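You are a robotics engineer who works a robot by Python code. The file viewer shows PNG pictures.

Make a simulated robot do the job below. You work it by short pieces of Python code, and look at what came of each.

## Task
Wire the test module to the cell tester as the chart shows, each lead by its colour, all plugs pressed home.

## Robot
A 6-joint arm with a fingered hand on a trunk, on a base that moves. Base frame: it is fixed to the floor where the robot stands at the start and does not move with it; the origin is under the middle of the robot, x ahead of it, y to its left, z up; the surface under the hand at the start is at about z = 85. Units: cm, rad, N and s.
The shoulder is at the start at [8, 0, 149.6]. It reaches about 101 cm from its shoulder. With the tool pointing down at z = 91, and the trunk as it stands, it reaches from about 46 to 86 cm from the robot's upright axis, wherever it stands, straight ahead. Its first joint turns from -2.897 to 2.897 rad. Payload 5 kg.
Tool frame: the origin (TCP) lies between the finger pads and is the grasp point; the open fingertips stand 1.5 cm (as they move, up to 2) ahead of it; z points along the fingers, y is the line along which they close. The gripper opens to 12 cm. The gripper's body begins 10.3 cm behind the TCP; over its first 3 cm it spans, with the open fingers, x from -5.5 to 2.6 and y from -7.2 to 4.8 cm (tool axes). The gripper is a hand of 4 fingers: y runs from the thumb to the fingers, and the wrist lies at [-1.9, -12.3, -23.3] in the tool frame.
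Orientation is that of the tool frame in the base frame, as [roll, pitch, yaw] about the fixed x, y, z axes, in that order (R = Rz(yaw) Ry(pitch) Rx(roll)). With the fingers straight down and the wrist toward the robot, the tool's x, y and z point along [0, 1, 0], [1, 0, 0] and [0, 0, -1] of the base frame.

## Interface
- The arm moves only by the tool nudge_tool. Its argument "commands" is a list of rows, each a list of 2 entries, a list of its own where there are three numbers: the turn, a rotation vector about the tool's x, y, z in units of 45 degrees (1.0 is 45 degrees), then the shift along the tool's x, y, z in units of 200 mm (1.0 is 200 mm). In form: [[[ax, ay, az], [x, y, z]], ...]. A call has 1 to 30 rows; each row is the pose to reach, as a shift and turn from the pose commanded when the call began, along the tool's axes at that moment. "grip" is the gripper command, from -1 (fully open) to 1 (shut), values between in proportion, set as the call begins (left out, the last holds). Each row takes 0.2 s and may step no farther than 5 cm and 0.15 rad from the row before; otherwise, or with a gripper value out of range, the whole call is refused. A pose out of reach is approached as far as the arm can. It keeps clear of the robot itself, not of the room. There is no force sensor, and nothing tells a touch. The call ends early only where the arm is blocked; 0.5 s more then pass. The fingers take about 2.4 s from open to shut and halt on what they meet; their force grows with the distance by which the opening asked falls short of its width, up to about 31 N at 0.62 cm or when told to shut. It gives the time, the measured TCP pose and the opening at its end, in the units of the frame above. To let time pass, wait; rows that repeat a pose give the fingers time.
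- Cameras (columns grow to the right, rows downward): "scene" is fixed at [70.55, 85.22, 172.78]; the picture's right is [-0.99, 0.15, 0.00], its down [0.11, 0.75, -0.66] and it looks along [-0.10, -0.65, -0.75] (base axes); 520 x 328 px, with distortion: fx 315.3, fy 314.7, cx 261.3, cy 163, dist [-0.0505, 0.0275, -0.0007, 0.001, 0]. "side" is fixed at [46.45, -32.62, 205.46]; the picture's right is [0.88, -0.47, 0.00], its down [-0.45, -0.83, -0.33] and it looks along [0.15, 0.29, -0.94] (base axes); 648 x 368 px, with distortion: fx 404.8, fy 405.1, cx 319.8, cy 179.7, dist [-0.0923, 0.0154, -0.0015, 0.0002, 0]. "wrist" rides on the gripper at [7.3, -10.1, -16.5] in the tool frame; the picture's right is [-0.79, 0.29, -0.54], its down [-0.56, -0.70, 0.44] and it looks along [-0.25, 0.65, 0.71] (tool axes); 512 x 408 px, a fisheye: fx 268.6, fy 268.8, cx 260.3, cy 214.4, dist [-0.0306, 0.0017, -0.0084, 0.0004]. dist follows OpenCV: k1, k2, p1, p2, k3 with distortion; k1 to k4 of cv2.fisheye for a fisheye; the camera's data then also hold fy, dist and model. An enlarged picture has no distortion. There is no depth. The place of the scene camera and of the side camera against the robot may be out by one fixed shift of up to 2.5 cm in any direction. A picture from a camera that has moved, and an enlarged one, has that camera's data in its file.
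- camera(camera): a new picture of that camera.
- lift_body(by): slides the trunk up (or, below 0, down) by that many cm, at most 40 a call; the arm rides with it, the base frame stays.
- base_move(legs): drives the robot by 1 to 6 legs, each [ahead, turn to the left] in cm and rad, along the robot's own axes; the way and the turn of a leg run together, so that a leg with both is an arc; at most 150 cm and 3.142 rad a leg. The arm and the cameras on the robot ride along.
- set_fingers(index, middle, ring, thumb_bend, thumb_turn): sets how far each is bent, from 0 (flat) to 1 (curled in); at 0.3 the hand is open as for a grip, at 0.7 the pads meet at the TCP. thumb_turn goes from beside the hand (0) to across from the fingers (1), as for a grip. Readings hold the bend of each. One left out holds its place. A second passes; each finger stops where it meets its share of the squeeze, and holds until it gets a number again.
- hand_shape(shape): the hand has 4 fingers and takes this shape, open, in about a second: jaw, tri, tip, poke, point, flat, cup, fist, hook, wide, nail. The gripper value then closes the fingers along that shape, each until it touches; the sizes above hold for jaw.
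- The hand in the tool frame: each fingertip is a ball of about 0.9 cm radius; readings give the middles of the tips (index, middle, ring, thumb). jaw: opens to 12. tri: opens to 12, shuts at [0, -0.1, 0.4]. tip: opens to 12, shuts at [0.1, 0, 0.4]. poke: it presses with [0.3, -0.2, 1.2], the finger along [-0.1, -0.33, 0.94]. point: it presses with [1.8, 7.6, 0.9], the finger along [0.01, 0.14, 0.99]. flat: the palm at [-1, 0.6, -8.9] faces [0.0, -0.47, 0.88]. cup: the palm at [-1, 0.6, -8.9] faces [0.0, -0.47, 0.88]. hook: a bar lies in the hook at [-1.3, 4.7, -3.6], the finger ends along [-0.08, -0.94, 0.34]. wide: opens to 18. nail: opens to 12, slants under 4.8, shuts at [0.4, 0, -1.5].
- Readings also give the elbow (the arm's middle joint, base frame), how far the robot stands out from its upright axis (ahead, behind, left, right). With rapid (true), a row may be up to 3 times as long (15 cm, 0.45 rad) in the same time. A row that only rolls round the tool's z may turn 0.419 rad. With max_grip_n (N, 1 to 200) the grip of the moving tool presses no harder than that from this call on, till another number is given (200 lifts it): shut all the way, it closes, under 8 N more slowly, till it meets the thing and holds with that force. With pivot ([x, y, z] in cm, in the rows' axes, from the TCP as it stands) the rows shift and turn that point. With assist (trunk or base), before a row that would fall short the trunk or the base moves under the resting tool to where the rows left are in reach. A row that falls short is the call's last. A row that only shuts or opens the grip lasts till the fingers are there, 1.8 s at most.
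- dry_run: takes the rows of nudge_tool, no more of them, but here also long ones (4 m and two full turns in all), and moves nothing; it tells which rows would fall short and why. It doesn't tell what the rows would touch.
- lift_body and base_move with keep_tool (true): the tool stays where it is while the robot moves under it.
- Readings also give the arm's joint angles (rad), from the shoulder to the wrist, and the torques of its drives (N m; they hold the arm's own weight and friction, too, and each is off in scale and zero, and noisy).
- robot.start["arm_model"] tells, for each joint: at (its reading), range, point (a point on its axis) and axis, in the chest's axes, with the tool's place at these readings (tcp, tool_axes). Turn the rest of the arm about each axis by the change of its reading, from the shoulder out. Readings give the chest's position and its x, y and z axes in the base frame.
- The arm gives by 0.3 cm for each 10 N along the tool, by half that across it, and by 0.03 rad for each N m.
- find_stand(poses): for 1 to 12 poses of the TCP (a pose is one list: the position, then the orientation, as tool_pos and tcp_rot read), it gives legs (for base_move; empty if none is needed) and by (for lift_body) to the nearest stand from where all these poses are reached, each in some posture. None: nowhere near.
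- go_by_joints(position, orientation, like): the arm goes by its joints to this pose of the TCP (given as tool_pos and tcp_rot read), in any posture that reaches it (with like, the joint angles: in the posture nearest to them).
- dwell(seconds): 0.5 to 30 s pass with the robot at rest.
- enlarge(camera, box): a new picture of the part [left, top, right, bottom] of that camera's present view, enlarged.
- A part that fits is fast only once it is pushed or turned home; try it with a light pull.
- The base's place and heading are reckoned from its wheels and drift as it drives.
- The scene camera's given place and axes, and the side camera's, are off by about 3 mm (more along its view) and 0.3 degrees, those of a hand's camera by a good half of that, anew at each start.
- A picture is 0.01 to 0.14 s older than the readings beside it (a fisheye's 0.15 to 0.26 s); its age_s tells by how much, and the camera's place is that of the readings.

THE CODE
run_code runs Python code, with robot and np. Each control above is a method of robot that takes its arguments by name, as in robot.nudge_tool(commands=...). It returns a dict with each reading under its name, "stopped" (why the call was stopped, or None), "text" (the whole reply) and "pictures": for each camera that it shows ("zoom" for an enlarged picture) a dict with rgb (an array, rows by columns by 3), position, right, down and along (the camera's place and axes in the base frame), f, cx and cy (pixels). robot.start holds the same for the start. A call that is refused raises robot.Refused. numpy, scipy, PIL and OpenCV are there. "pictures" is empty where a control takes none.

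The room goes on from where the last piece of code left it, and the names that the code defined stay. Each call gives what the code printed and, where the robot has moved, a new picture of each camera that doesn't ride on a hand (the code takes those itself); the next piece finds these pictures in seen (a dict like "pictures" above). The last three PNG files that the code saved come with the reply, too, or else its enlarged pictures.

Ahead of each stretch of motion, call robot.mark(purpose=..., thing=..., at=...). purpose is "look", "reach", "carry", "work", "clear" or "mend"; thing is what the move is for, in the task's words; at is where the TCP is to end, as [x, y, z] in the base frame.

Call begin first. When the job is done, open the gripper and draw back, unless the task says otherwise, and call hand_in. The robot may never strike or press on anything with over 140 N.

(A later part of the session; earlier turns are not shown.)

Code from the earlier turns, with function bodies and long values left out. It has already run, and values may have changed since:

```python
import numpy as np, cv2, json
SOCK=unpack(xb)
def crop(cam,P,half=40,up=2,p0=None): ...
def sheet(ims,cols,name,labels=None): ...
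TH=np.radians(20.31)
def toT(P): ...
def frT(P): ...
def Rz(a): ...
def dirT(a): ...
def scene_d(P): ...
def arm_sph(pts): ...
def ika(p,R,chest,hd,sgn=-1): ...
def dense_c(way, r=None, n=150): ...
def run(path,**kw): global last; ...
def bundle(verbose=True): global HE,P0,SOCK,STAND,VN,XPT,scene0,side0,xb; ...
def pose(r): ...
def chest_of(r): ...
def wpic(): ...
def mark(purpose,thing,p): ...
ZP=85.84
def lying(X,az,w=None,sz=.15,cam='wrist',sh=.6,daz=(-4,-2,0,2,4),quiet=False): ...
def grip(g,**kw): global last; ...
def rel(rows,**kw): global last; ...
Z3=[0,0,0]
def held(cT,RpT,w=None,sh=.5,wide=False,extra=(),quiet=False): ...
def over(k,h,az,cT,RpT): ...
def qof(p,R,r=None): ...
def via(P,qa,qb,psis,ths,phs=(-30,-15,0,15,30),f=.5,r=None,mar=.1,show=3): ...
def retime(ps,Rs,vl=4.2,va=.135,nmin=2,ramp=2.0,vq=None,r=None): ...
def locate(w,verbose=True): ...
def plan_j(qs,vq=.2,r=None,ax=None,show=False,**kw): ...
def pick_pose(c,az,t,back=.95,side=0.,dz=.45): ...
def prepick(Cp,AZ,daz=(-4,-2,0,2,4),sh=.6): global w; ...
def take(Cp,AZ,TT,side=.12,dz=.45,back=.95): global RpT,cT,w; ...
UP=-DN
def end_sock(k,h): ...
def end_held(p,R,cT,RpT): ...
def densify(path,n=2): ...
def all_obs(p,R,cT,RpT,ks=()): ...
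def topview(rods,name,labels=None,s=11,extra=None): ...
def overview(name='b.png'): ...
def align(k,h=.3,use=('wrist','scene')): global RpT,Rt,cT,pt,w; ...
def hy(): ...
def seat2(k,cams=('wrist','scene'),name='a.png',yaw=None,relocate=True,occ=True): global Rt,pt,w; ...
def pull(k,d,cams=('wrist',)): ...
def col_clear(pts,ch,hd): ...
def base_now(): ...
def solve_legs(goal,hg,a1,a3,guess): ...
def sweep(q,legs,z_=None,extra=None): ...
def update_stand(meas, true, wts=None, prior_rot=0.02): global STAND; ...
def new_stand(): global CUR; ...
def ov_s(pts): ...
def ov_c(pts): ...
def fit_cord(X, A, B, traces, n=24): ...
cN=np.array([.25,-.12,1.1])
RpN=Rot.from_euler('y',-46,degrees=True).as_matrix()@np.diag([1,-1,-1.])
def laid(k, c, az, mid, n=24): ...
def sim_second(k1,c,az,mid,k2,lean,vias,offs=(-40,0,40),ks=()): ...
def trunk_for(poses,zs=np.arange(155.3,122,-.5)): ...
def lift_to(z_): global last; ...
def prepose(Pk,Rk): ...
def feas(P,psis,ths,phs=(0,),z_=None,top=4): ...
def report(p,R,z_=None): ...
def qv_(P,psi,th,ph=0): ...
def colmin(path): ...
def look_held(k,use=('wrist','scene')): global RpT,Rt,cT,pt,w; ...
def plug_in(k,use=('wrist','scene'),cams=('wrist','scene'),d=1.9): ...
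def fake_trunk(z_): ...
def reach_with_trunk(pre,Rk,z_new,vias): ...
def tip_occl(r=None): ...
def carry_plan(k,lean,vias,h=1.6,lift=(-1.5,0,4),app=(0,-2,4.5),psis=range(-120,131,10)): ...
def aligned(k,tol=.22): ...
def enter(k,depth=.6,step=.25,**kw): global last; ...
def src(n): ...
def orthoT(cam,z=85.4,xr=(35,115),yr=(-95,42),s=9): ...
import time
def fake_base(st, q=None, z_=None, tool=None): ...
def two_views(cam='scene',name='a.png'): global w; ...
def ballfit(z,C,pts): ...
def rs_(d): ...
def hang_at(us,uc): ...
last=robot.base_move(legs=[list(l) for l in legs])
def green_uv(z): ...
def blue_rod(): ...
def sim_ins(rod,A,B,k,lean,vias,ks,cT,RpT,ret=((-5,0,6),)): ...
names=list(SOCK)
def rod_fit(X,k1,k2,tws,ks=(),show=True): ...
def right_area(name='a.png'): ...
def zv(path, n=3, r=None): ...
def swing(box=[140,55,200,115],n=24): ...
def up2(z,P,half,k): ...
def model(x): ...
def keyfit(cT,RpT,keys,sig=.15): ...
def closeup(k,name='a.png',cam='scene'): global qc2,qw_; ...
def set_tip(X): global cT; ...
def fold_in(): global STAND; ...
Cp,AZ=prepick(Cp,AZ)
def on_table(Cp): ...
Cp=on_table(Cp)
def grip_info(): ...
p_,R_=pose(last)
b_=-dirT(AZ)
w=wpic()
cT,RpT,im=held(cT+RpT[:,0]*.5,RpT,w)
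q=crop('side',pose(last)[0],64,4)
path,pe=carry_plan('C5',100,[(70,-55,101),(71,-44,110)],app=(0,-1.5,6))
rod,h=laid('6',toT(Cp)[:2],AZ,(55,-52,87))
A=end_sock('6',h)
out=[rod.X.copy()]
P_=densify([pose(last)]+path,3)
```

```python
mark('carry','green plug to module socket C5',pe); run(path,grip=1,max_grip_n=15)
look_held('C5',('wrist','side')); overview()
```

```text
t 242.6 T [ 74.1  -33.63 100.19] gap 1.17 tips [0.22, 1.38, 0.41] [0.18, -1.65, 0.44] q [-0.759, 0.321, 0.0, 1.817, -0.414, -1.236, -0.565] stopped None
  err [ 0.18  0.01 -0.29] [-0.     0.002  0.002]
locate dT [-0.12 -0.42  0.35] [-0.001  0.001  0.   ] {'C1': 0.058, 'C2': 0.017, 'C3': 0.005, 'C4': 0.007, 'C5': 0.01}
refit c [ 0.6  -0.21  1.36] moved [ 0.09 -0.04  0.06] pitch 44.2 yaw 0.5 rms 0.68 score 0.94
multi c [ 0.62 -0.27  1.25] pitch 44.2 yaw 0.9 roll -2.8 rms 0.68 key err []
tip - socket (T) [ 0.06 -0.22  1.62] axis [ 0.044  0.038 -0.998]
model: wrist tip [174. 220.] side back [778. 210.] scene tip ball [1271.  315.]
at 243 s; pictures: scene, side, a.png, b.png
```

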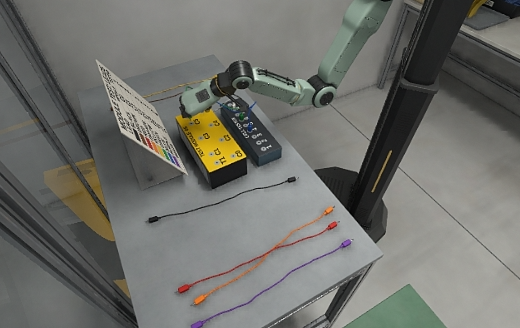

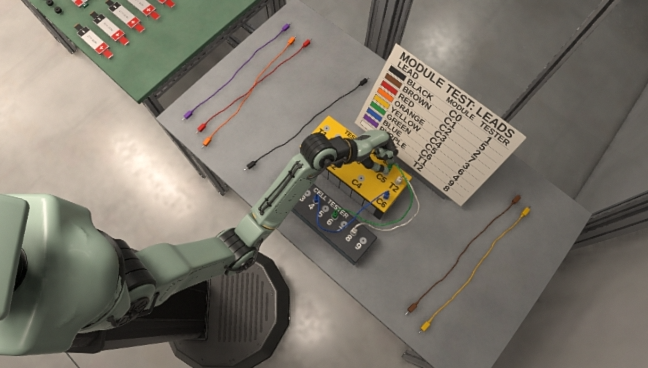

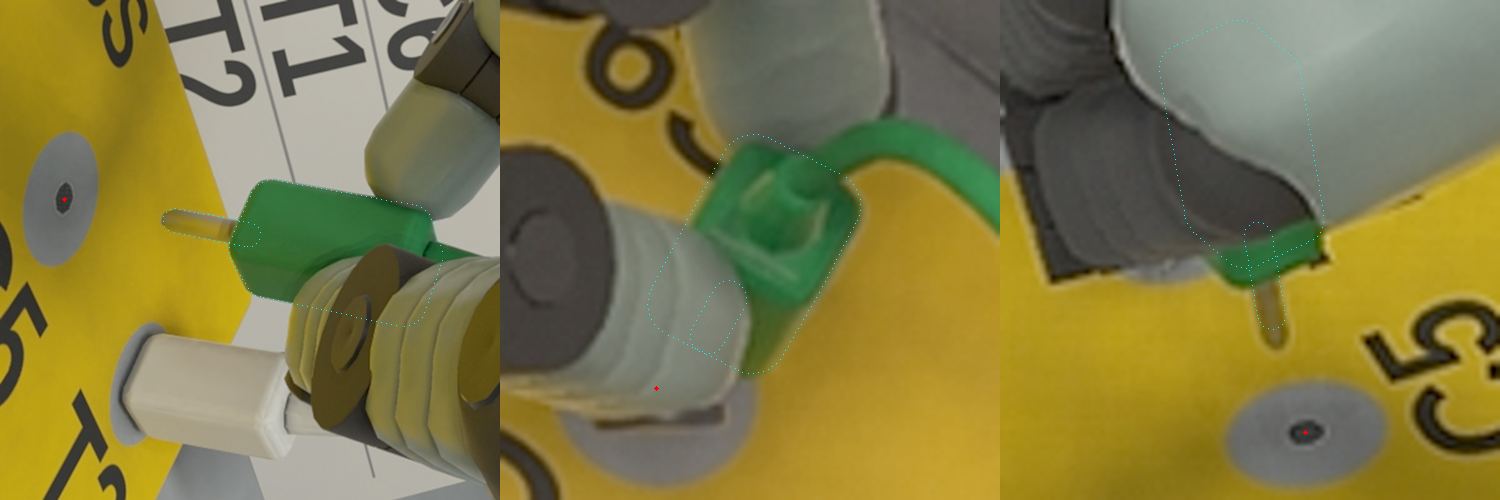

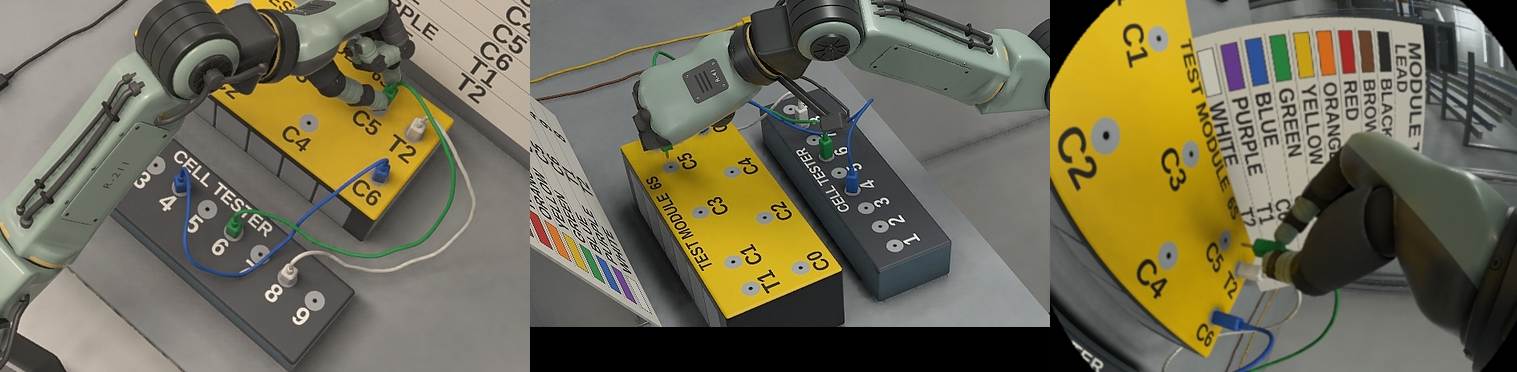

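```python
w=wpic(); pt,Rt,S=locate(w); print(w.get('age_s'))
align('C5',.45,('wrist','side')); closeup('C5','b.png')
```

```text
locate dT [-0.13 -0.41  0.37] [-0.002  0.001  0.   ] {'C1': 0.043, 'C2': 0.012, 'C3': 0.007, 'C4': 0.009, 'C5': 0.008}
0.225
t 243.5 T [ 74.17 -33.24  99.01] gap 1.17 tips [0.22, 1.38, 0.41] [0.18, -1.65, 0.44] q [-0.782, 0.326, 0.0, 1.775, -0.461, -1.236, -0.572] stopped None
  tq [0.68, 19.17, -0.76, 10.52, -0.3, 1.64, 0.24]
locate dT [-0.11 -0.43  0.19] [-0.001 -0.     0.003] {'C1': 0.045, 'C2': 0.012, 'C3': 0.006, 'C4': 0.011, 'C5': 0.006}
multi c [ 0.59 -0.21  1.36] pitch 43.1 yaw 0.2 roll -2.5 rms 0.61 key err []
tip - socket (T) [ 0.01 -0.05  0.25] axis [-0.013  0.015 -1.   ]
model: wrist tip [172. 222.] side back [779. 205.] scene tip ball [1267.  316.]
tip - socket [ 0.01 -0.05  0.25] axis [-0.013  0.015 -1.   ]
at 243 s; pictures: scene, side, a.png, b.png
```

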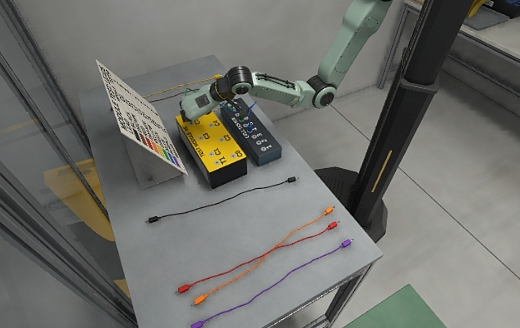

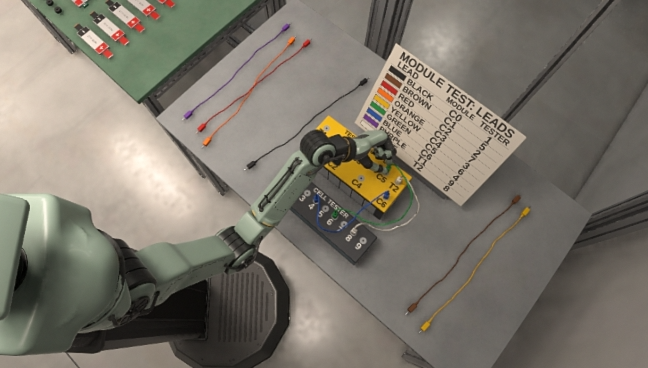

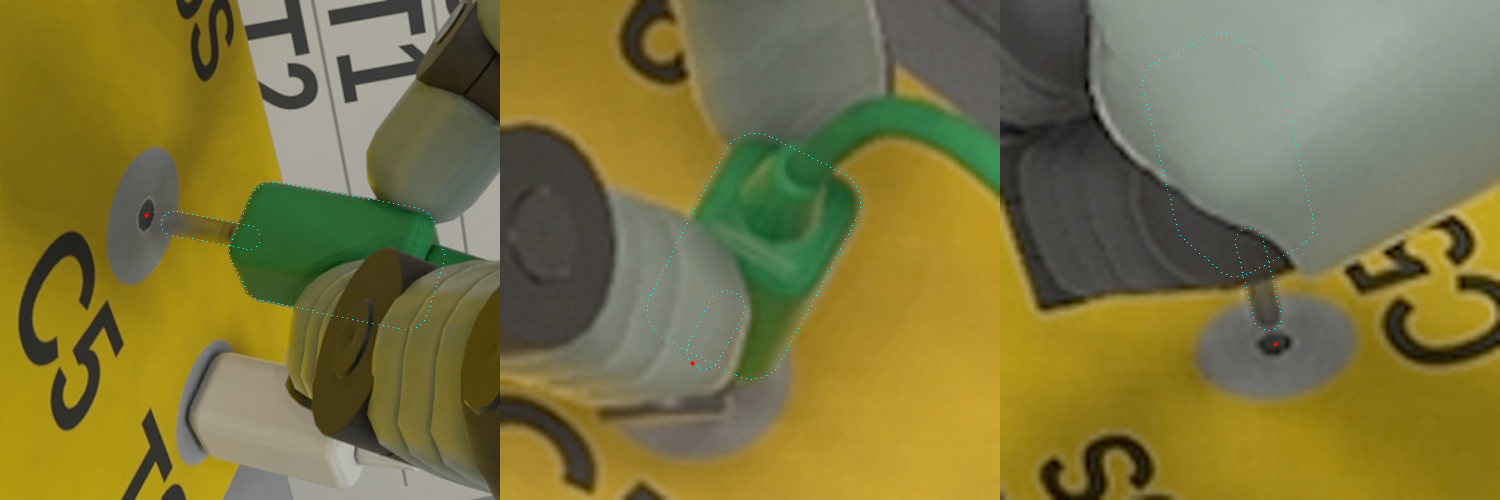

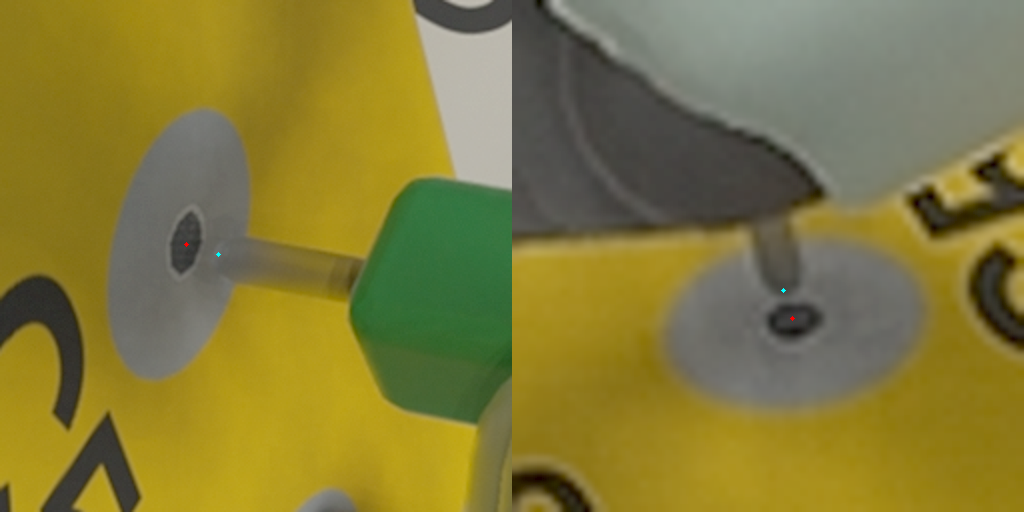

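```python
g=plug_in('C5',('wrist','side'),('wrist','side')); print(g)
```

```text
t 244.9 T [ 74.   -33.05  98.3 ] gap 1.17 tips [0.21, 1.27, 0.58] [0.24, -1.48, 0.27] q [-0.791, 0.309, 0.0, 1.765, -0.485, -1.197, -0.552] stopped None
locate dT [ 0.06 -0.42  0.09] [0.001 0.002 0.002] {'C1': 0.017, 'C2': 0.018, 'C3': 0.015, 'C4': 0.006}
multi c [ 0.52 -0.22  1.24] pitch 42.5 yaw -2.0 roll -4.9 rms 0.66 key err []
tip - socket (T) [-0.08  0.14 -0.41] axis [-0.038  0.003 -0.999]
model: wrist tip [170. 222.] side back [780. 197.] scene tip ball [1267.  318.]
t 246.8 T [ 74.12 -33.26  97.13] gap 1.1 tips [0.26, 1.28, 0.39] [0.16, -1.42, 0.33] q [-0.789, 0.295, 0.0, 1.742, -0.494, -1.152, -0.531] stopped None
  tq [2.48, 8.45, -0.58, 2.42, 0.88, -1.4, 0.39]
seat C5 wrist gap -0.02 yaw 12 rms 0.72 score 1.00
seat C5 side gap -0.07 yaw 18 rms 0.60 score 0.99
[np.float64(-0.018159872248454067), np.float64(-0.0734671668670852)]
at 247 s; pictures: scene, side, c.png, a.png
```

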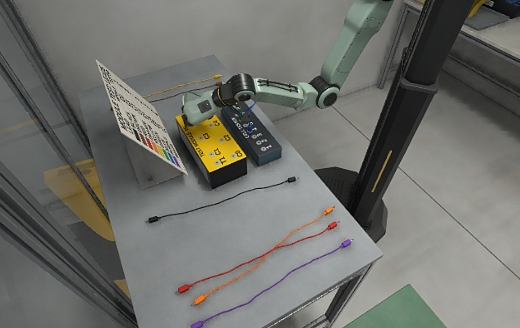

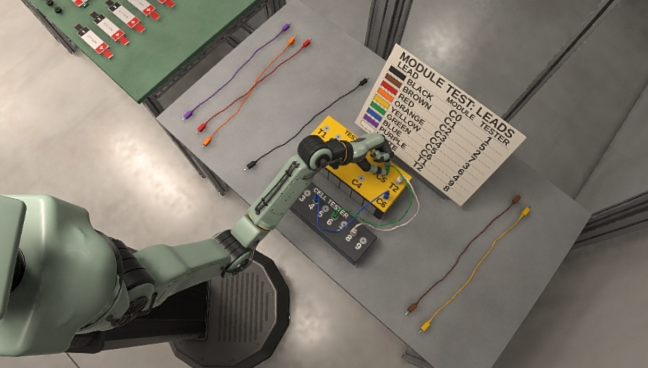

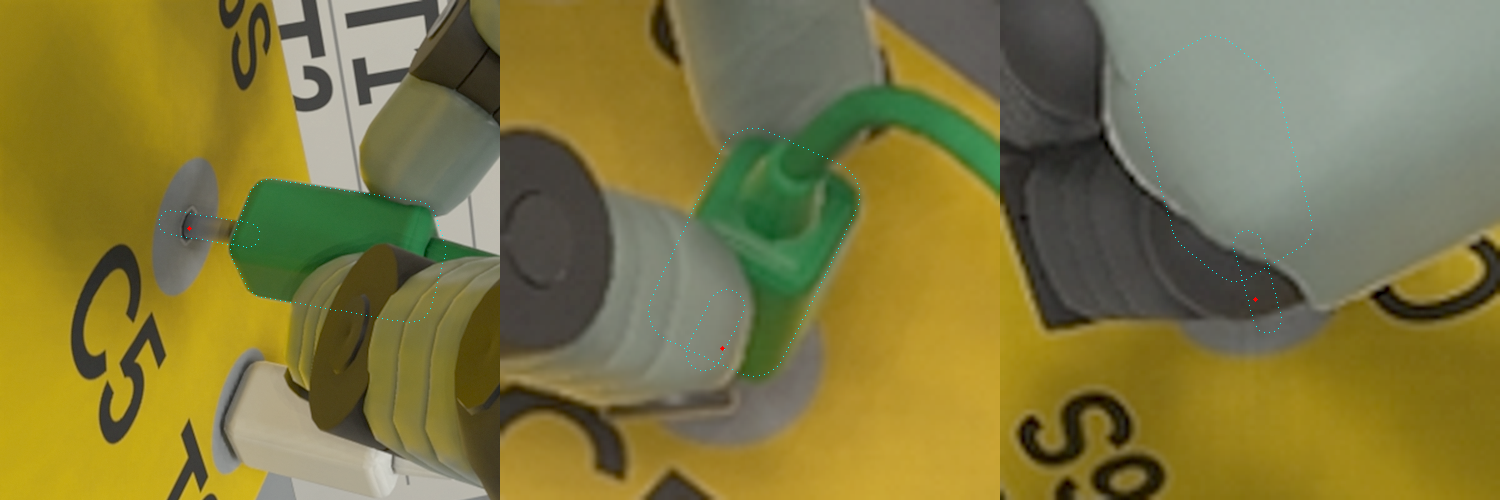

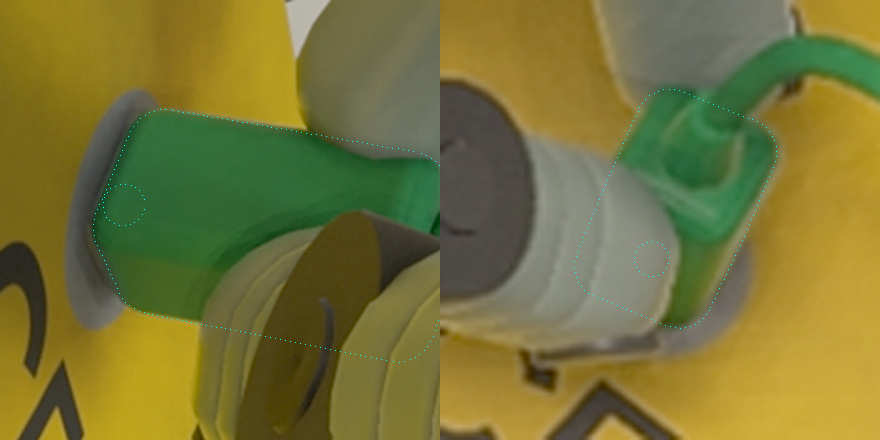

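```python
g=pull('C5',1.3,('wrist','side')); print(g)
P=frT([70.5,20.5,85.5]); sheet([(255*(crop(c,P,85,3)['rgb']/255.)**.7).astype(np.uint8) for c in ('side','scene')],2,'b.png')
```

```text
t 248.6 T [ 74.19 -33.24  97.37] gap 0.99 tips [0.2, 1.26, 0.48] [0.16, -1.62, 0.43] q [-0.789, 0.304, 0.0, 1.751, -0.487, -1.182, -0.543] stopped None
  tq [0.95, 19.5, -0.7, 11.88, -0.74, 1.72, 0.09]
seat C5 wrist gap -0.03 yaw 13 rms 0.39 score 1.00
seat C5 side gap -0.30 yaw 17 rms 0.66 score 0.99
[np.float64(-0.02526397631479679), np.float64(-0.2979393007019203)]
at 249 s; pictures: scene, side, a.png, b.png
```

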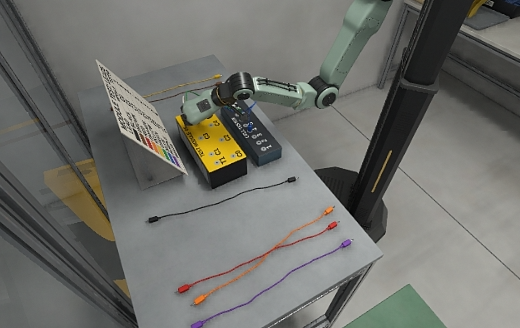

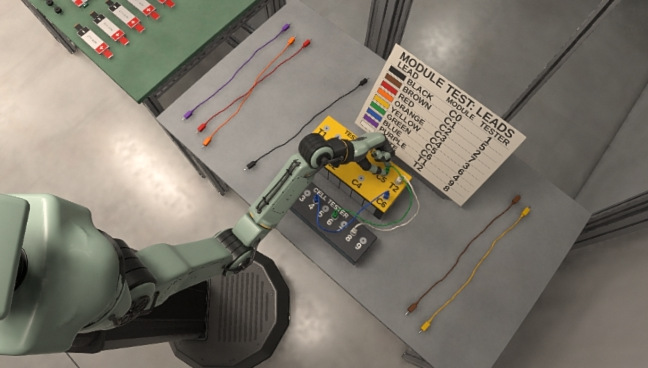

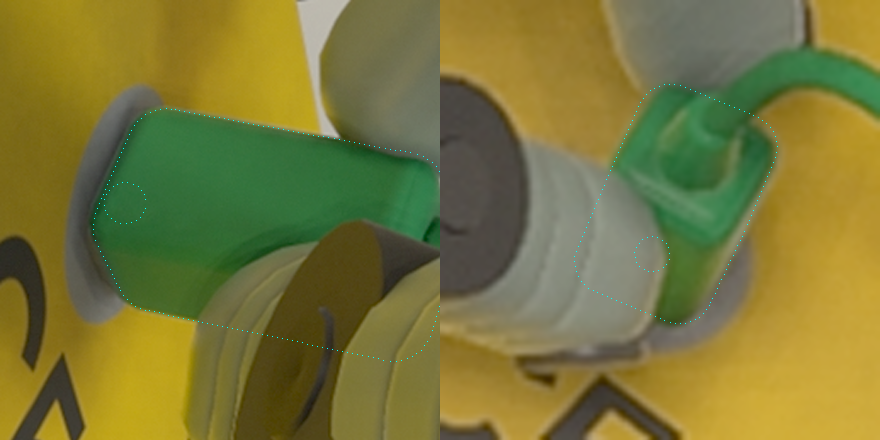

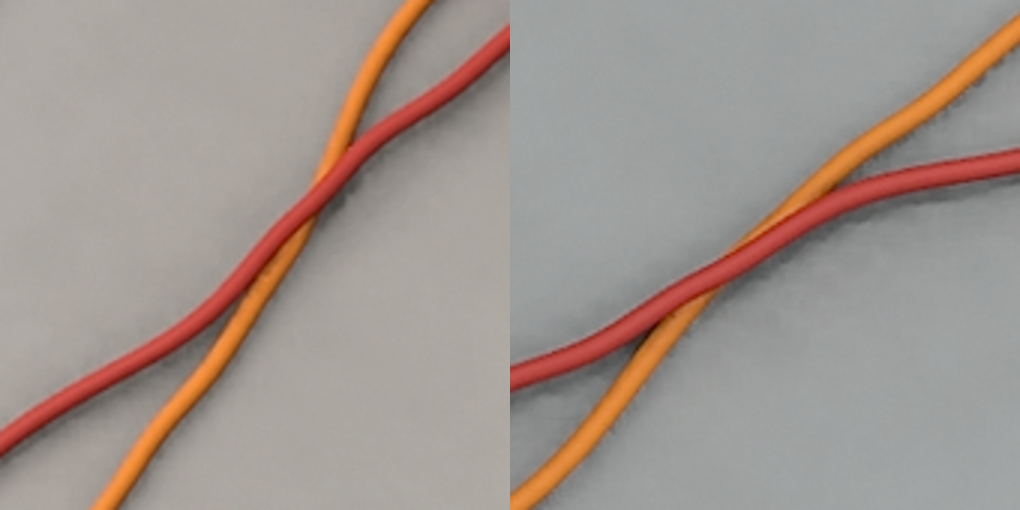

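```python
t0=time.time(); ims=[]; lab=[]
def trial(k1,c,az,mid,k2,lean,vias,ks=(),offs=(-40,0,40)):
    X1,pre_,out=sim_second(k1,c,az,mid,k2,lean,vias,offs,ks)
    return topview2([X1]+out),out
def topview2(rods,s=8,yr=(22,-52),xr=(84,40)):
    W_,H_=int((yr[0]-yr[1])*s),int((xr[0]-xr[1])*s); im=np.full((H_,W_,3),235,np.uint8); f=lambda P:(int((yr[0]-P[1])*s),int((xr[0]-P[0])*s))
    cv2.rectangle(im,f((63.3,-41.4)),f((77.6,-9.3)),(240,210,80),-1); cv2.rectangle(im,f((48.5,-44.6)),f((58.3,-10.6)),(170,170,180),-1)
    for k in names:
        P=toT(SOCK[k]); cv2.circle(im,f(P),int(.9*s),(120,120,120),1); cv2.putText(im,k,(f(P)[0]-8,f(P)[1]+18),0,.35,(0,0,0),1)
    for X,c in zip(rods,((150,150,150),(0,150,0),(255,0,0),(0,0,255),(200,0,200),(255,128,0),(0,170,170),(120,70,20),(0,0,0))):
        cv2.polylines(im,[np.array([f(P) for P in X],np.int32)],False,c,2,cv2.LINE_AA)
        for P in X[3:-2:4]: cv2.putText(im,'%d'%round(P[2]),f(P),0,.33,c,1)
    return im
for k1,k2,lean in (('2','C2',70),('2','C2',110),('2','C2',170),('C2','2',100),('C2','2',140),('C2','2',190)):
    ve=toT(SOCK[k2]); im,_=trial(k1,(76,12),45,(62,-3,87) if k1=='2' else (68,-3,88),k2,lean,[((73,6,104),-35+(lean-55)*.2,15),((ve[0]+2,ve[1]+9,110),lean-90-(lean-45)*.3,-25)])
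    ims.append(im); lab.append('%s>%s %d'%(k1,k2,lean))
sheet(ims,3,'a.png',labels=lab); print(time.time()-t0)
```

```text
17.95885181427002
at 249 s; pictures: a.png
```

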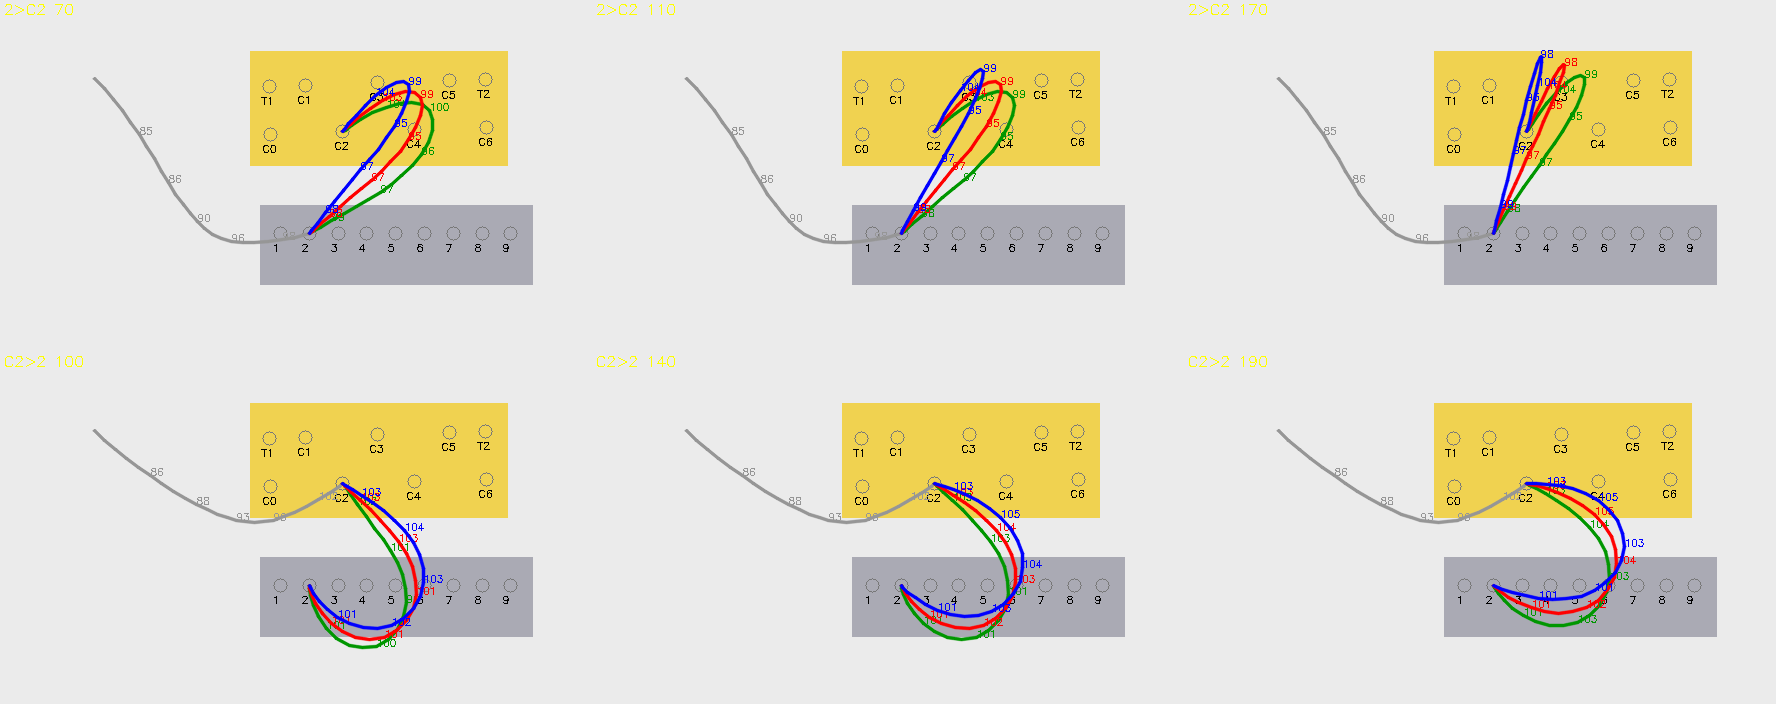

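```python
st=base_now(); print(st,np.degrees(st[2]))
def score2(p,R,c,hdT,zs=np.arange(155.5,121,-1.),mar=.05):
    ok=[]
    for z_ in zs:
        ch=frT([c[0],c[1],z_]); q,m,pts=ika(p,R,ch,TH+np.radians(hdT))
        if m>mar and col_clear(pts,ch,TH+np.radians(hdT))>1.5 and min((v-arm_sph(pts)[:,3]).min() for v in scene_d(arm_sph(pts)[:,:3]).values())>1.5: ok.append(int(z_))
    return '%d-%d'%(min(ok),max(ok)) if ok else '---'
PS={'red_n':pick_pose(XPT['red_n'],183,46),'red_n50':pick_pose(XPT['red_n'],183,52),'red_n40':pick_pose(XPT['red_n'],183,40),'or_n':pick_pose(XPT['orange_n'],188,46)}
for l in (100,130,160,180): PS['2@%d'%l]=over('2',1.6,l,cN,RpN)
PS['7@180']=over('7',1.6,180,cN,RpN); PS['C3@100']=over('C3',1.6,100,cN,RpN); PS['free']=pick_pose(frT([73,-61,ZP]),-10,46)
for c,h in [(st[:2],np.degrees(st[2]))]+[(st[:2]-d*np.array([np.cos(st[2]),np.sin(st[2])]),np.degrees(st[2])) for d in (5,10)]+[(st[:2],-20),(st[:2],0)]:
    print(np.round(c,1),round(h),{k:score2(*v,c,h) for k,v in PS.items()})
print(report(*PS['red_n'],135))
```

```text
[  6.285 -11.56   -0.839] -48.08248841237492
[  6.3 -11.6] -48 {'red_n': '127-137', 'red_n50': '127-133', 'red_n40': '127-142', 'or_n': '136-142', '2@100': '122-155', '2@130': '134-155', '2@160': '133-145', '2@180': '126-155', '7@180': '138-155', 'C3@100': '124-155', 'free': '129-152'}
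[ 2.9 -7.8] -48 {'red_n': '129-135', 'red_n50': '128-130', 'red_n40': '129-139', 'or_n': '137-139', '2@100': '121-155', '2@130': '129-155', '2@160': '125-155', '2@180': '125-155', '7@180': '136-155', 'C3@100': '121-155', 'free': '126-147'}
[-0.4 -4.1] -48 {'red_n': '129-131', 'red_n50': '---', 'red_n40': '130-136', 'or_n': '136-136', '2@100': '121-155', '2@130': '121-155', '2@160': '121-155', '2@180': '125-155', '7@180': '134-155', 'C3@100': '121-155', 'free': '122-140'}
[  6.3 -11.6] -20 {'red_n': '132-143', 'red_n50': '132-139', 'red_n40': '131-147', 'or_n': '140-146', '2@100': '127-155', '2@130': '---', '2@160': '134-138', '2@180': '128-155', '7@180': '142-155', 'C3@100': '126-155', 'free': '129-152'}
[  6.3 -11.6] 0 {'red_n': '135-145', 'red_n50': '135-141', 'red_n40': '134-149', 'or_n': '142-148', '2@100': '130-149', '2@130': '---', '2@160': '133-141', '2@180': '131-155', '7@180': '144-155', 'C3@100': '126-155', 'free': '129-151'}
q [-1.3   0.75  0.    0.73  0.93 -1.81 -0.8 ] m 0.20 col 9.7 {'table': 0.7, 'mod': 16.7, 'tes': 21.6, 'chart': 27.3, 'arm': 11.3}{'blue': 33.6, 'white': 45.4}
at 249 s; pictures: none, as the robot has not moved
```

```python
def leave_and_reach(pre,Rk,z_new,first,vias,psis=range(-120,131,10),vq=.2):
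    p_,R_=pose(last); dz=chest_of(last)[0][2]-z_new; qa=qof(pre+[0,0,dz],Rk); qs=[qof(p_-R_[:,2]*2.2,R_)]+[qof(p_+frT(o),R_) for o in first]
    for i,P in enumerate(vias): qs.append(via(frT(P),qs[-1],qa,psis,range(-50,51,10),phs=(-15,0,15),show=1,f=1/(len(vias)-i+1)))
    path=plan_j(qs+[qa],vq=vq,show=True,ramp=3); print('col',colmin(path)); return [(p_-[0,0,.1],R_)]*3+path
Cp,AZ,_=lying(XPT['red_n'],183,cam='side',sz=.05); Pk,Rk=pick_pose(Cp,AZ,46); pre=prepose(Pk,Rk); ZN=136.5
print(report(Pk,Rk,ZN)); print(report(*over('2',1.6,180,cN,RpN),ZN)); print(report(*over('2',-1.4,180,cN,RpN),ZN)); print(report(*pick_pose(XPT['orange_n'],188,46),ZN))
path=leave_and_reach(pre,Rk,ZN,[(-1,6,7)],[(66,-8,109),(56,14,102)])
```

```text
lying T [49.45 22.36 85.83] az 183.6 rms 0.49 score 0.86
q [-1.3   0.78  0.    0.62  0.92 -1.77 -0.87] m 0.16 col 9.8 {'table': 0.7, 'mod': 16.9, 'tes': 21.8, 'chart': 27.4, 'arm': 11.6}{'blue': 33.9, 'white': 45.6}
q [-0.45 -0.06  0.    2.33  0.89 -1.72 -1.83] m 0.24 col 7.4 {'table': 10.7, 'mod': 8.9, 'tes': 4.8, 'chart': 28.9, 'arm': 18.3}{'blue': 4.4, 'white': 17.8}
q [-0.45 -0.1   0.    2.27  0.88 -1.66 -1.91] m 0.30 col 6.9 {'table': 7.7, 'mod': 8.7, 'tes': 1.8, 'chart': 28.3, 'arm': 17.5}{'blue': 3.8, 'white': 17.3}
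q [-1.26  0.65  0.    0.88  0.91 -1.94 -0.84] m 0.07 col 9.8 {'table': 0.7, 'mod': 13.5, 'tes': 18.3, 'chart': 25.3, 'arm': 9.3}{'blue': 30.1, 'white': 42.3}
  via 7.3 psi 30 th -20 ph 0 m 0.14 [-1.05  0.42  0.    2.16 -0.08 -1.86 -0.48]
  via 5.0 psi 70 th 20 ph 0 m 0.11 [-1.16  0.49  0.    1.72  0.74 -1.89 -0.42]
rows 24 joint margin 0.11 at 15 max dq 0.20 {'table': 7.0, 'mod': 2.5, 'tes': 11.4, 'chart': 8.6, 'arm': 11.5} q end [-1.29  0.83  0.    0.61  0.92 -1.8  -0.85]
   [ 74.1 -32.8  97.8]  z [ 0.13 -0.72 -0.68]
   [ 72.9 -26.6 104.9]  z [ 0.12 -0.71 -0.69]
   [ 68.3 -15.8 107.9]  z [ 0.14 -0.47 -0.87]
   [ 65.4  -4.3 108.9]  z [ 0.17 -0.22 -0.96]
   [ 61.9   5.6 106.2]  z [ 0.03 -0.01 -1.  ]
   [ 56.8  12.9 102.9]  z [-0.26  0.11 -0.96]
   [54.2 18.7 97.4]  z [-0.56  0.06 -0.83]
   [52.7 22.2 93.3]  z [-0.7  -0.02 -0.72]
   [52.  22.5 92.6]  z [-0.72 -0.05 -0.69]
col 9.9
at 249 s; pictures: 1292_zoom.png
```

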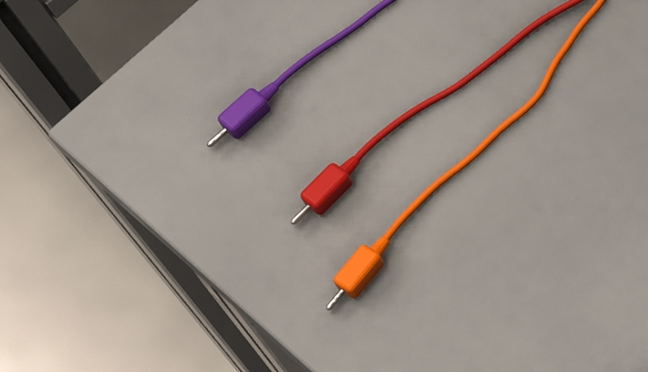

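```python
mark('clear','plug in C5',path[7][0]); run(path[:8],grip=.54,max_grip_n=8) if False else None
def run_marked(path,i,m1,m2,**kw):
    # one flowing call; the mark names where it is bound
    mark(*m2); return run(path,**kw)
mark('reach','red lead (letting go of the green plug on the way)',Pk); run(path,grip=.54,max_grip_n=8)
if not last['stopped']: lift_to(ZN)
Cp,AZ=prepick(Cp,AZ); print(last['joint torques']); g=seat2('C5',('scene','side'),name='c.png',yaw=TH+np.radians(12),occ=False); overview()
```

```text
t 255.3 T [51.8  22.63 92.74] gap 2.63 tips [0.07, 2.3, 0.44] [-0.04, -2.47, 0.37] q [-1.295, 0.824, 0.0, 0.628, 0.925, -1.806, -0.838] stopped None
  err [-0.19  0.13  0.19] [-0.001  0.002  0.001]
t 256.4 T [51.84 22.49 89.01] gap 2.63 tips [0.07, 2.3, 0.44] [-0.04, -2.47, 0.37] q [-1.295, 0.819, 0.0, 0.646, 0.925, -1.812, -0.829] stopped None
lying T [49.72 22.45 85.74] az 182.5 rms 0.49 score 0.82
[0.02, 27.07, -0.59, 8.42, 1.86, -0.47, 0.04]
seat C5 scene gap -0.03 yaw 3 rms 0.50 score 1.00
seat C5 side gap -0.03 yaw 14 rms 0.74 score 1.00
at 256 s; pictures: scene, side, a.png, c.png, b.png
```

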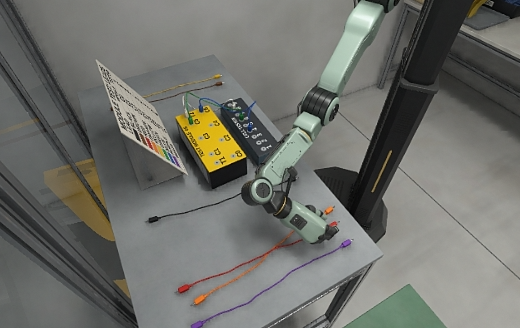

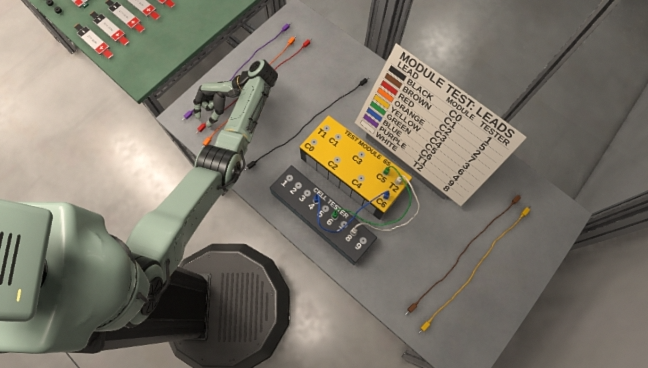

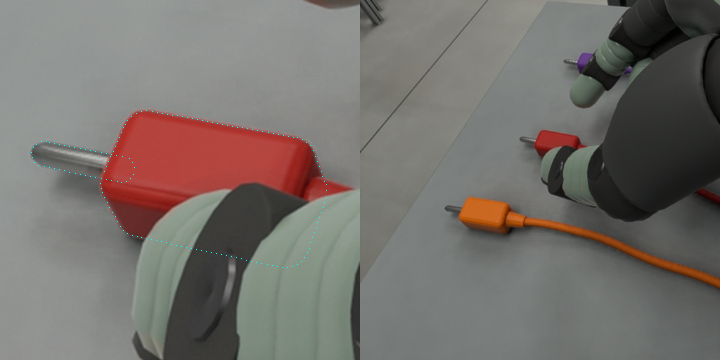

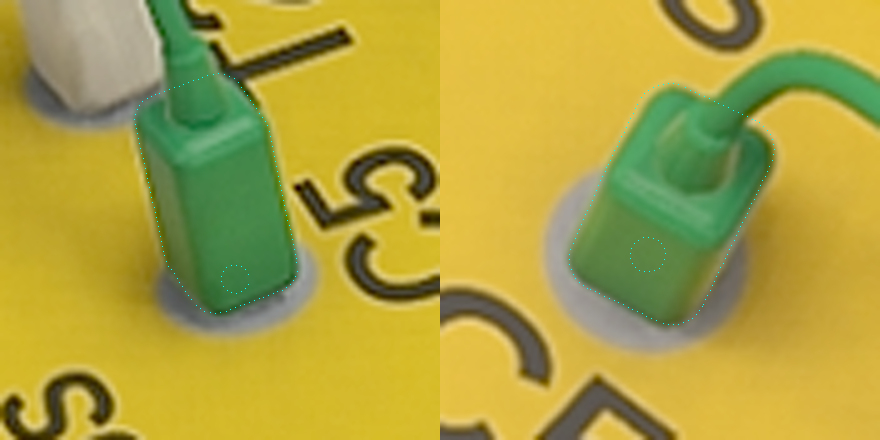

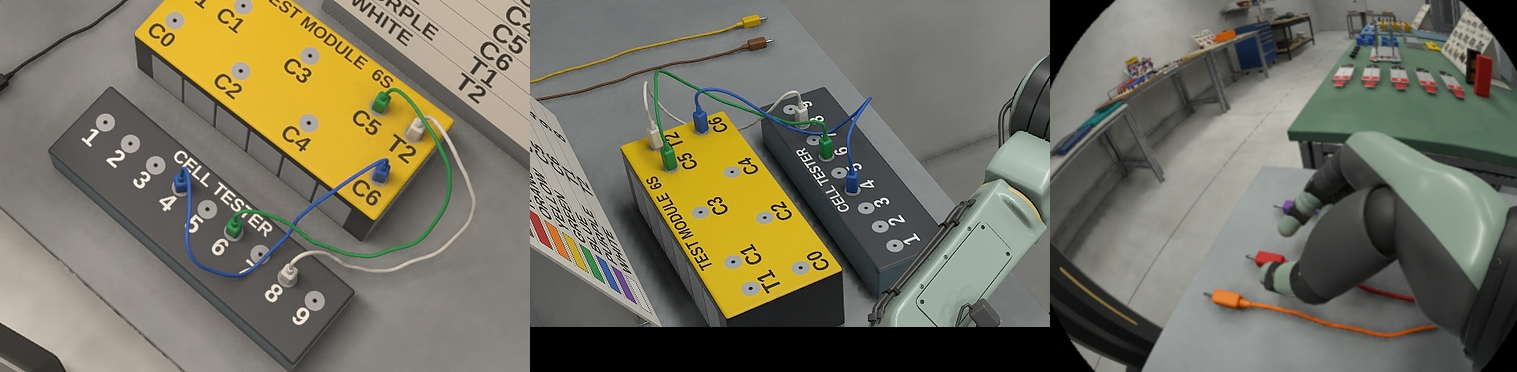

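```python
def take(Cp,AZ,TT=46,side=.12,dz=.47,back=.95,f=10,cam='side'):
    global cT,RpT,w
    Pk,Rk=pick_pose(Cp,AZ,TT,side=side,dz=dz,back=back); p_,R_=pose(last)
    mid=Pk+(p_-Pk)*.3; mid[2]+=.15
    run(retime(*dense_c([(mid,Rk),(Pk,Rk)]),vl=1.2,ramp=1.2)); print('  tq',last['joint torques'])
    grip(1,max_grip_n=f)
    p_,R_=pose(last); cT=R_.T@(Cp-Pk); RpT=R_.T@Rz(TH+np.radians(AZ))
    w=wpic(); cT,RpT,im=held(cT,RpT,w); grip_info()
    q=crop(cam,p_,64,4); sheet([im,(255*(q['rgb'][:510,:510]/255.)**.7).astype(np.uint8)],2,'a.png')
Cp=on_table(Cp); take(Cp,AZ)
```

```text
t 257.4 T [50.79 22.68 86.55] gap 2.63 tips [0.07, 2.3, 0.44] [0.18, -2.41, 0.37] q [-1.3, 0.789, 0.0, 0.625, 0.922, -1.766, -0.855] stopped None
  err [0.08 0.12 0.24] [-0.001  0.001  0.002]
  tq [-0.71, 24.13, -0.75, 7.64, 1.46, -0.34, -0.1]
t 258.9 T [50.7  22.61 86.42] gap 0.85 tips [0.18, 1.24, 0.45] [0.21, -1.58, 0.41] q [-1.302, 0.787, 0.0, 0.628, 0.922, -1.766, -0.855] stopped None
held c [ 0.18 -0.11  1.24] pitch 45.5 yaw -0.1 roll -1.0 rms 0.52 score 0.77
tips in plug frame [[-0.56, -1.36, 0.53], [-0.57, 1.46, 0.63]]
at 259 s; pictures: scene, side, a.png
```

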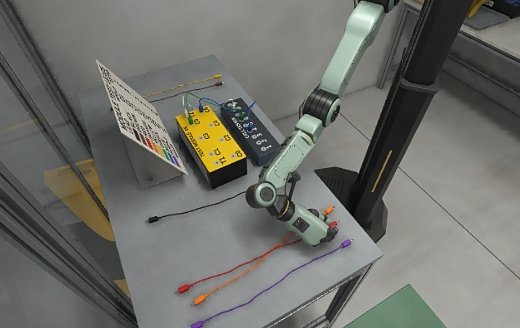

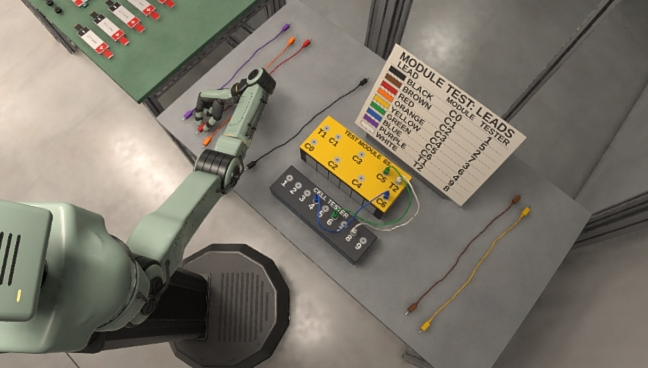

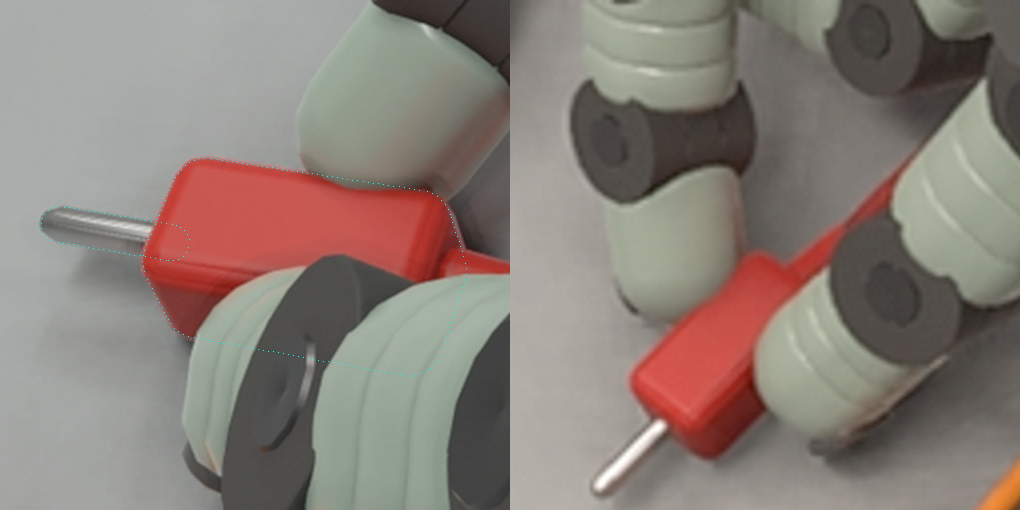

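```python
path,pe=carry_plan('2',180,[(57,20,100),(63,14,109),(61,0,109)],lift=(.5,0,4),app=(1,3,5),psis=range(30,111,10))
```

```text
via 5.0 psi 100 th 20 ph -15 m 0.13 [-1.2   0.67  0.    1.34  1.02 -1.87 -0.82]
  via 3.0 psi 100 th -20 ph -15 m 0.18 [-1.1   0.6   0.    1.82  0.92 -1.83 -1.13]
  via 1.3 psi 90 th -40 ph -15 m 0.26 [-0.83  0.32  0.    2.24  0.94 -1.75 -1.35]
rows 22 joint margin 0.13 at 5 max dq 0.15 {'table': 1.8, 'mod': 9.0, 'tes': 4.9, 'chart': 27.4, 'arm': 10.6} q end [-0.45 -0.06  0.    2.33  0.89 -1.72 -1.83]
   [50.7 22.6 87.4] [-1.   -0.05  0.02] z [-0.73 -0.04 -0.69]
   [54.4 22.1 95.4] [-0.98 -0.03 -0.2 ] z [-0.56  0.09 -0.82]
   [ 58.2  19.  101.9] [-0.85  0.05 -0.52] z [-0.25  0.23 -0.94]
   [ 61.9  16.  106.6] [-0.59  0.08 -0.8 ] z [ 0.12  0.29 -0.95]
   [ 63.2   9.  110.7] [-0.26  0.16 -0.95] z [ 0.46  0.33 -0.82]
   [ 60.2  -2.3 108. ] [-0.06  0.16 -0.98] z [ 0.65  0.22 -0.73]
   [ 55.8 -12.2 102.5] [ 0.    0.02 -1.  ] z [ 0.7   0.02 -0.71]
   [ 54.  -16.6  96.4] [ 0. -0. -1.] z [ 0.7   0.   -0.71]
   [ 54.  -16.6  96.4] [ 0. -0. -1.] z [ 0.7   0.   -0.71]
col 7.4
q [-0.45 -0.11  0.    2.28  0.88 -1.65 -1.91] m 0.29 col 6.8 {'table': 7.7, 'mod': 8.8, 'tes': 1.9, 'chart': 28.4, 'arm': 17.6}{'blue': 3.9, 'white': 17.4}
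at 259 s; pictures: none, as the robot has not moved
```

```python
path,pe=carry_plan('2',180,[(57,20,100),(63,14,109),(61,0,109)],h=1.8,lift=(.5,0,4),app=(1,3,5),psis=range(30,111,10))
mark('carry','red plug to tester socket 2',pe); run(path,grip=1,max_grip_n=15)
look_held('2'); overview()
```

```text
via 5.0 psi 100 th 20 ph -15 m 0.13 [-1.2   0.67  0.    1.34  1.02 -1.87 -0.82]
  via 2.9 psi 100 th -20 ph -15 m 0.18 [-1.1   0.6   0.    1.82  0.92 -1.83 -1.13]
  via 1.3 psi 90 th -40 ph -15 m 0.26 [-0.83  0.32  0.    2.24  0.94 -1.75 -1.35]
rows 22 joint margin 0.13 at 5 max dq 0.15 {'table': 1.8, 'mod': 9.1, 'tes': 5.1, 'chart': 27.4, 'arm': 10.6} q end [-0.45 -0.06  0.    2.34  0.89 -1.72 -1.83]
   [50.7 22.6 87.4] [-1.   -0.05  0.02] z [-0.73 -0.04 -0.69]
   [54.4 22.1 95.4] [-0.98 -0.03 -0.2 ] z [-0.57  0.09 -0.82]
   [ 58.2  19.  101.9] [-0.85  0.05 -0.52] z [-0.25  0.23 -0.94]
   [ 61.9  16.  106.6] [-0.6   0.08 -0.8 ] z [ 0.12  0.29 -0.95]
   [ 63.2   9.  110.7] [-0.27  0.16 -0.95] z [ 0.46  0.33 -0.82]
   [ 60.2  -2.3 108.1] [-0.06  0.16 -0.98] z [ 0.65  0.22 -0.73]
   [ 55.8 -12.3 102.7] [ 0.    0.02 -1.  ] z [ 0.7   0.02 -0.71]
   [ 54.  -16.6  96.6] [ 0. -0. -1.] z [ 0.7   0.   -0.71]
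   [ 54.  -16.6  96.6] [ 0. -0. -1.] z [ 0.7   0.   -0.71]
col 7.4
q [-0.45 -0.11  0.    2.28  0.88 -1.65 -1.91] m 0.29 col 6.8 {'table': 7.7, 'mod': 8.8, 'tes': 1.9, 'chart': 28.4, 'arm': 17.6}{'blue': 3.9, 'white': 17.4}
t 264.4 T [ 53.98 -16.57  96.3 ] gap 0.78 tips [0.18, 1.24, 0.45] [0.21, -1.58, 0.41] q [-0.45, -0.065, 0.0, 2.335, 0.89, -1.717, -1.829] stopped None
  err [-0.06 -0.01 -0.29] [-0.002  0.    -0.001]
locate dT [-0.12 -0.13  0.14] [-0.    -0.001  0.001] {'C1': 0.002, 'C2': 0.004, '1': 0.002, '2': 0.006, '3': 0.005, '5': 0.003}
refit c [ 0.23 -0.12  1.26] moved [ 0.05 -0.01  0.02] pitch 45.5 yaw -0.0 rms 0.64 score 0.78
multi c [ 0.27 -0.23  1.06] pitch 43.1 yaw -1.1 roll 4.0 rms 0.48 key err []
tip - socket (T) [-0.48 -0.33  1.71] axis [-0.043 -0.02  -0.999]
model: wrist tip [170. 221.] side back [749. 200.] scene tip ball [1256.  314.]
at 264 s; pictures: scene, side, a.png, b.png
```

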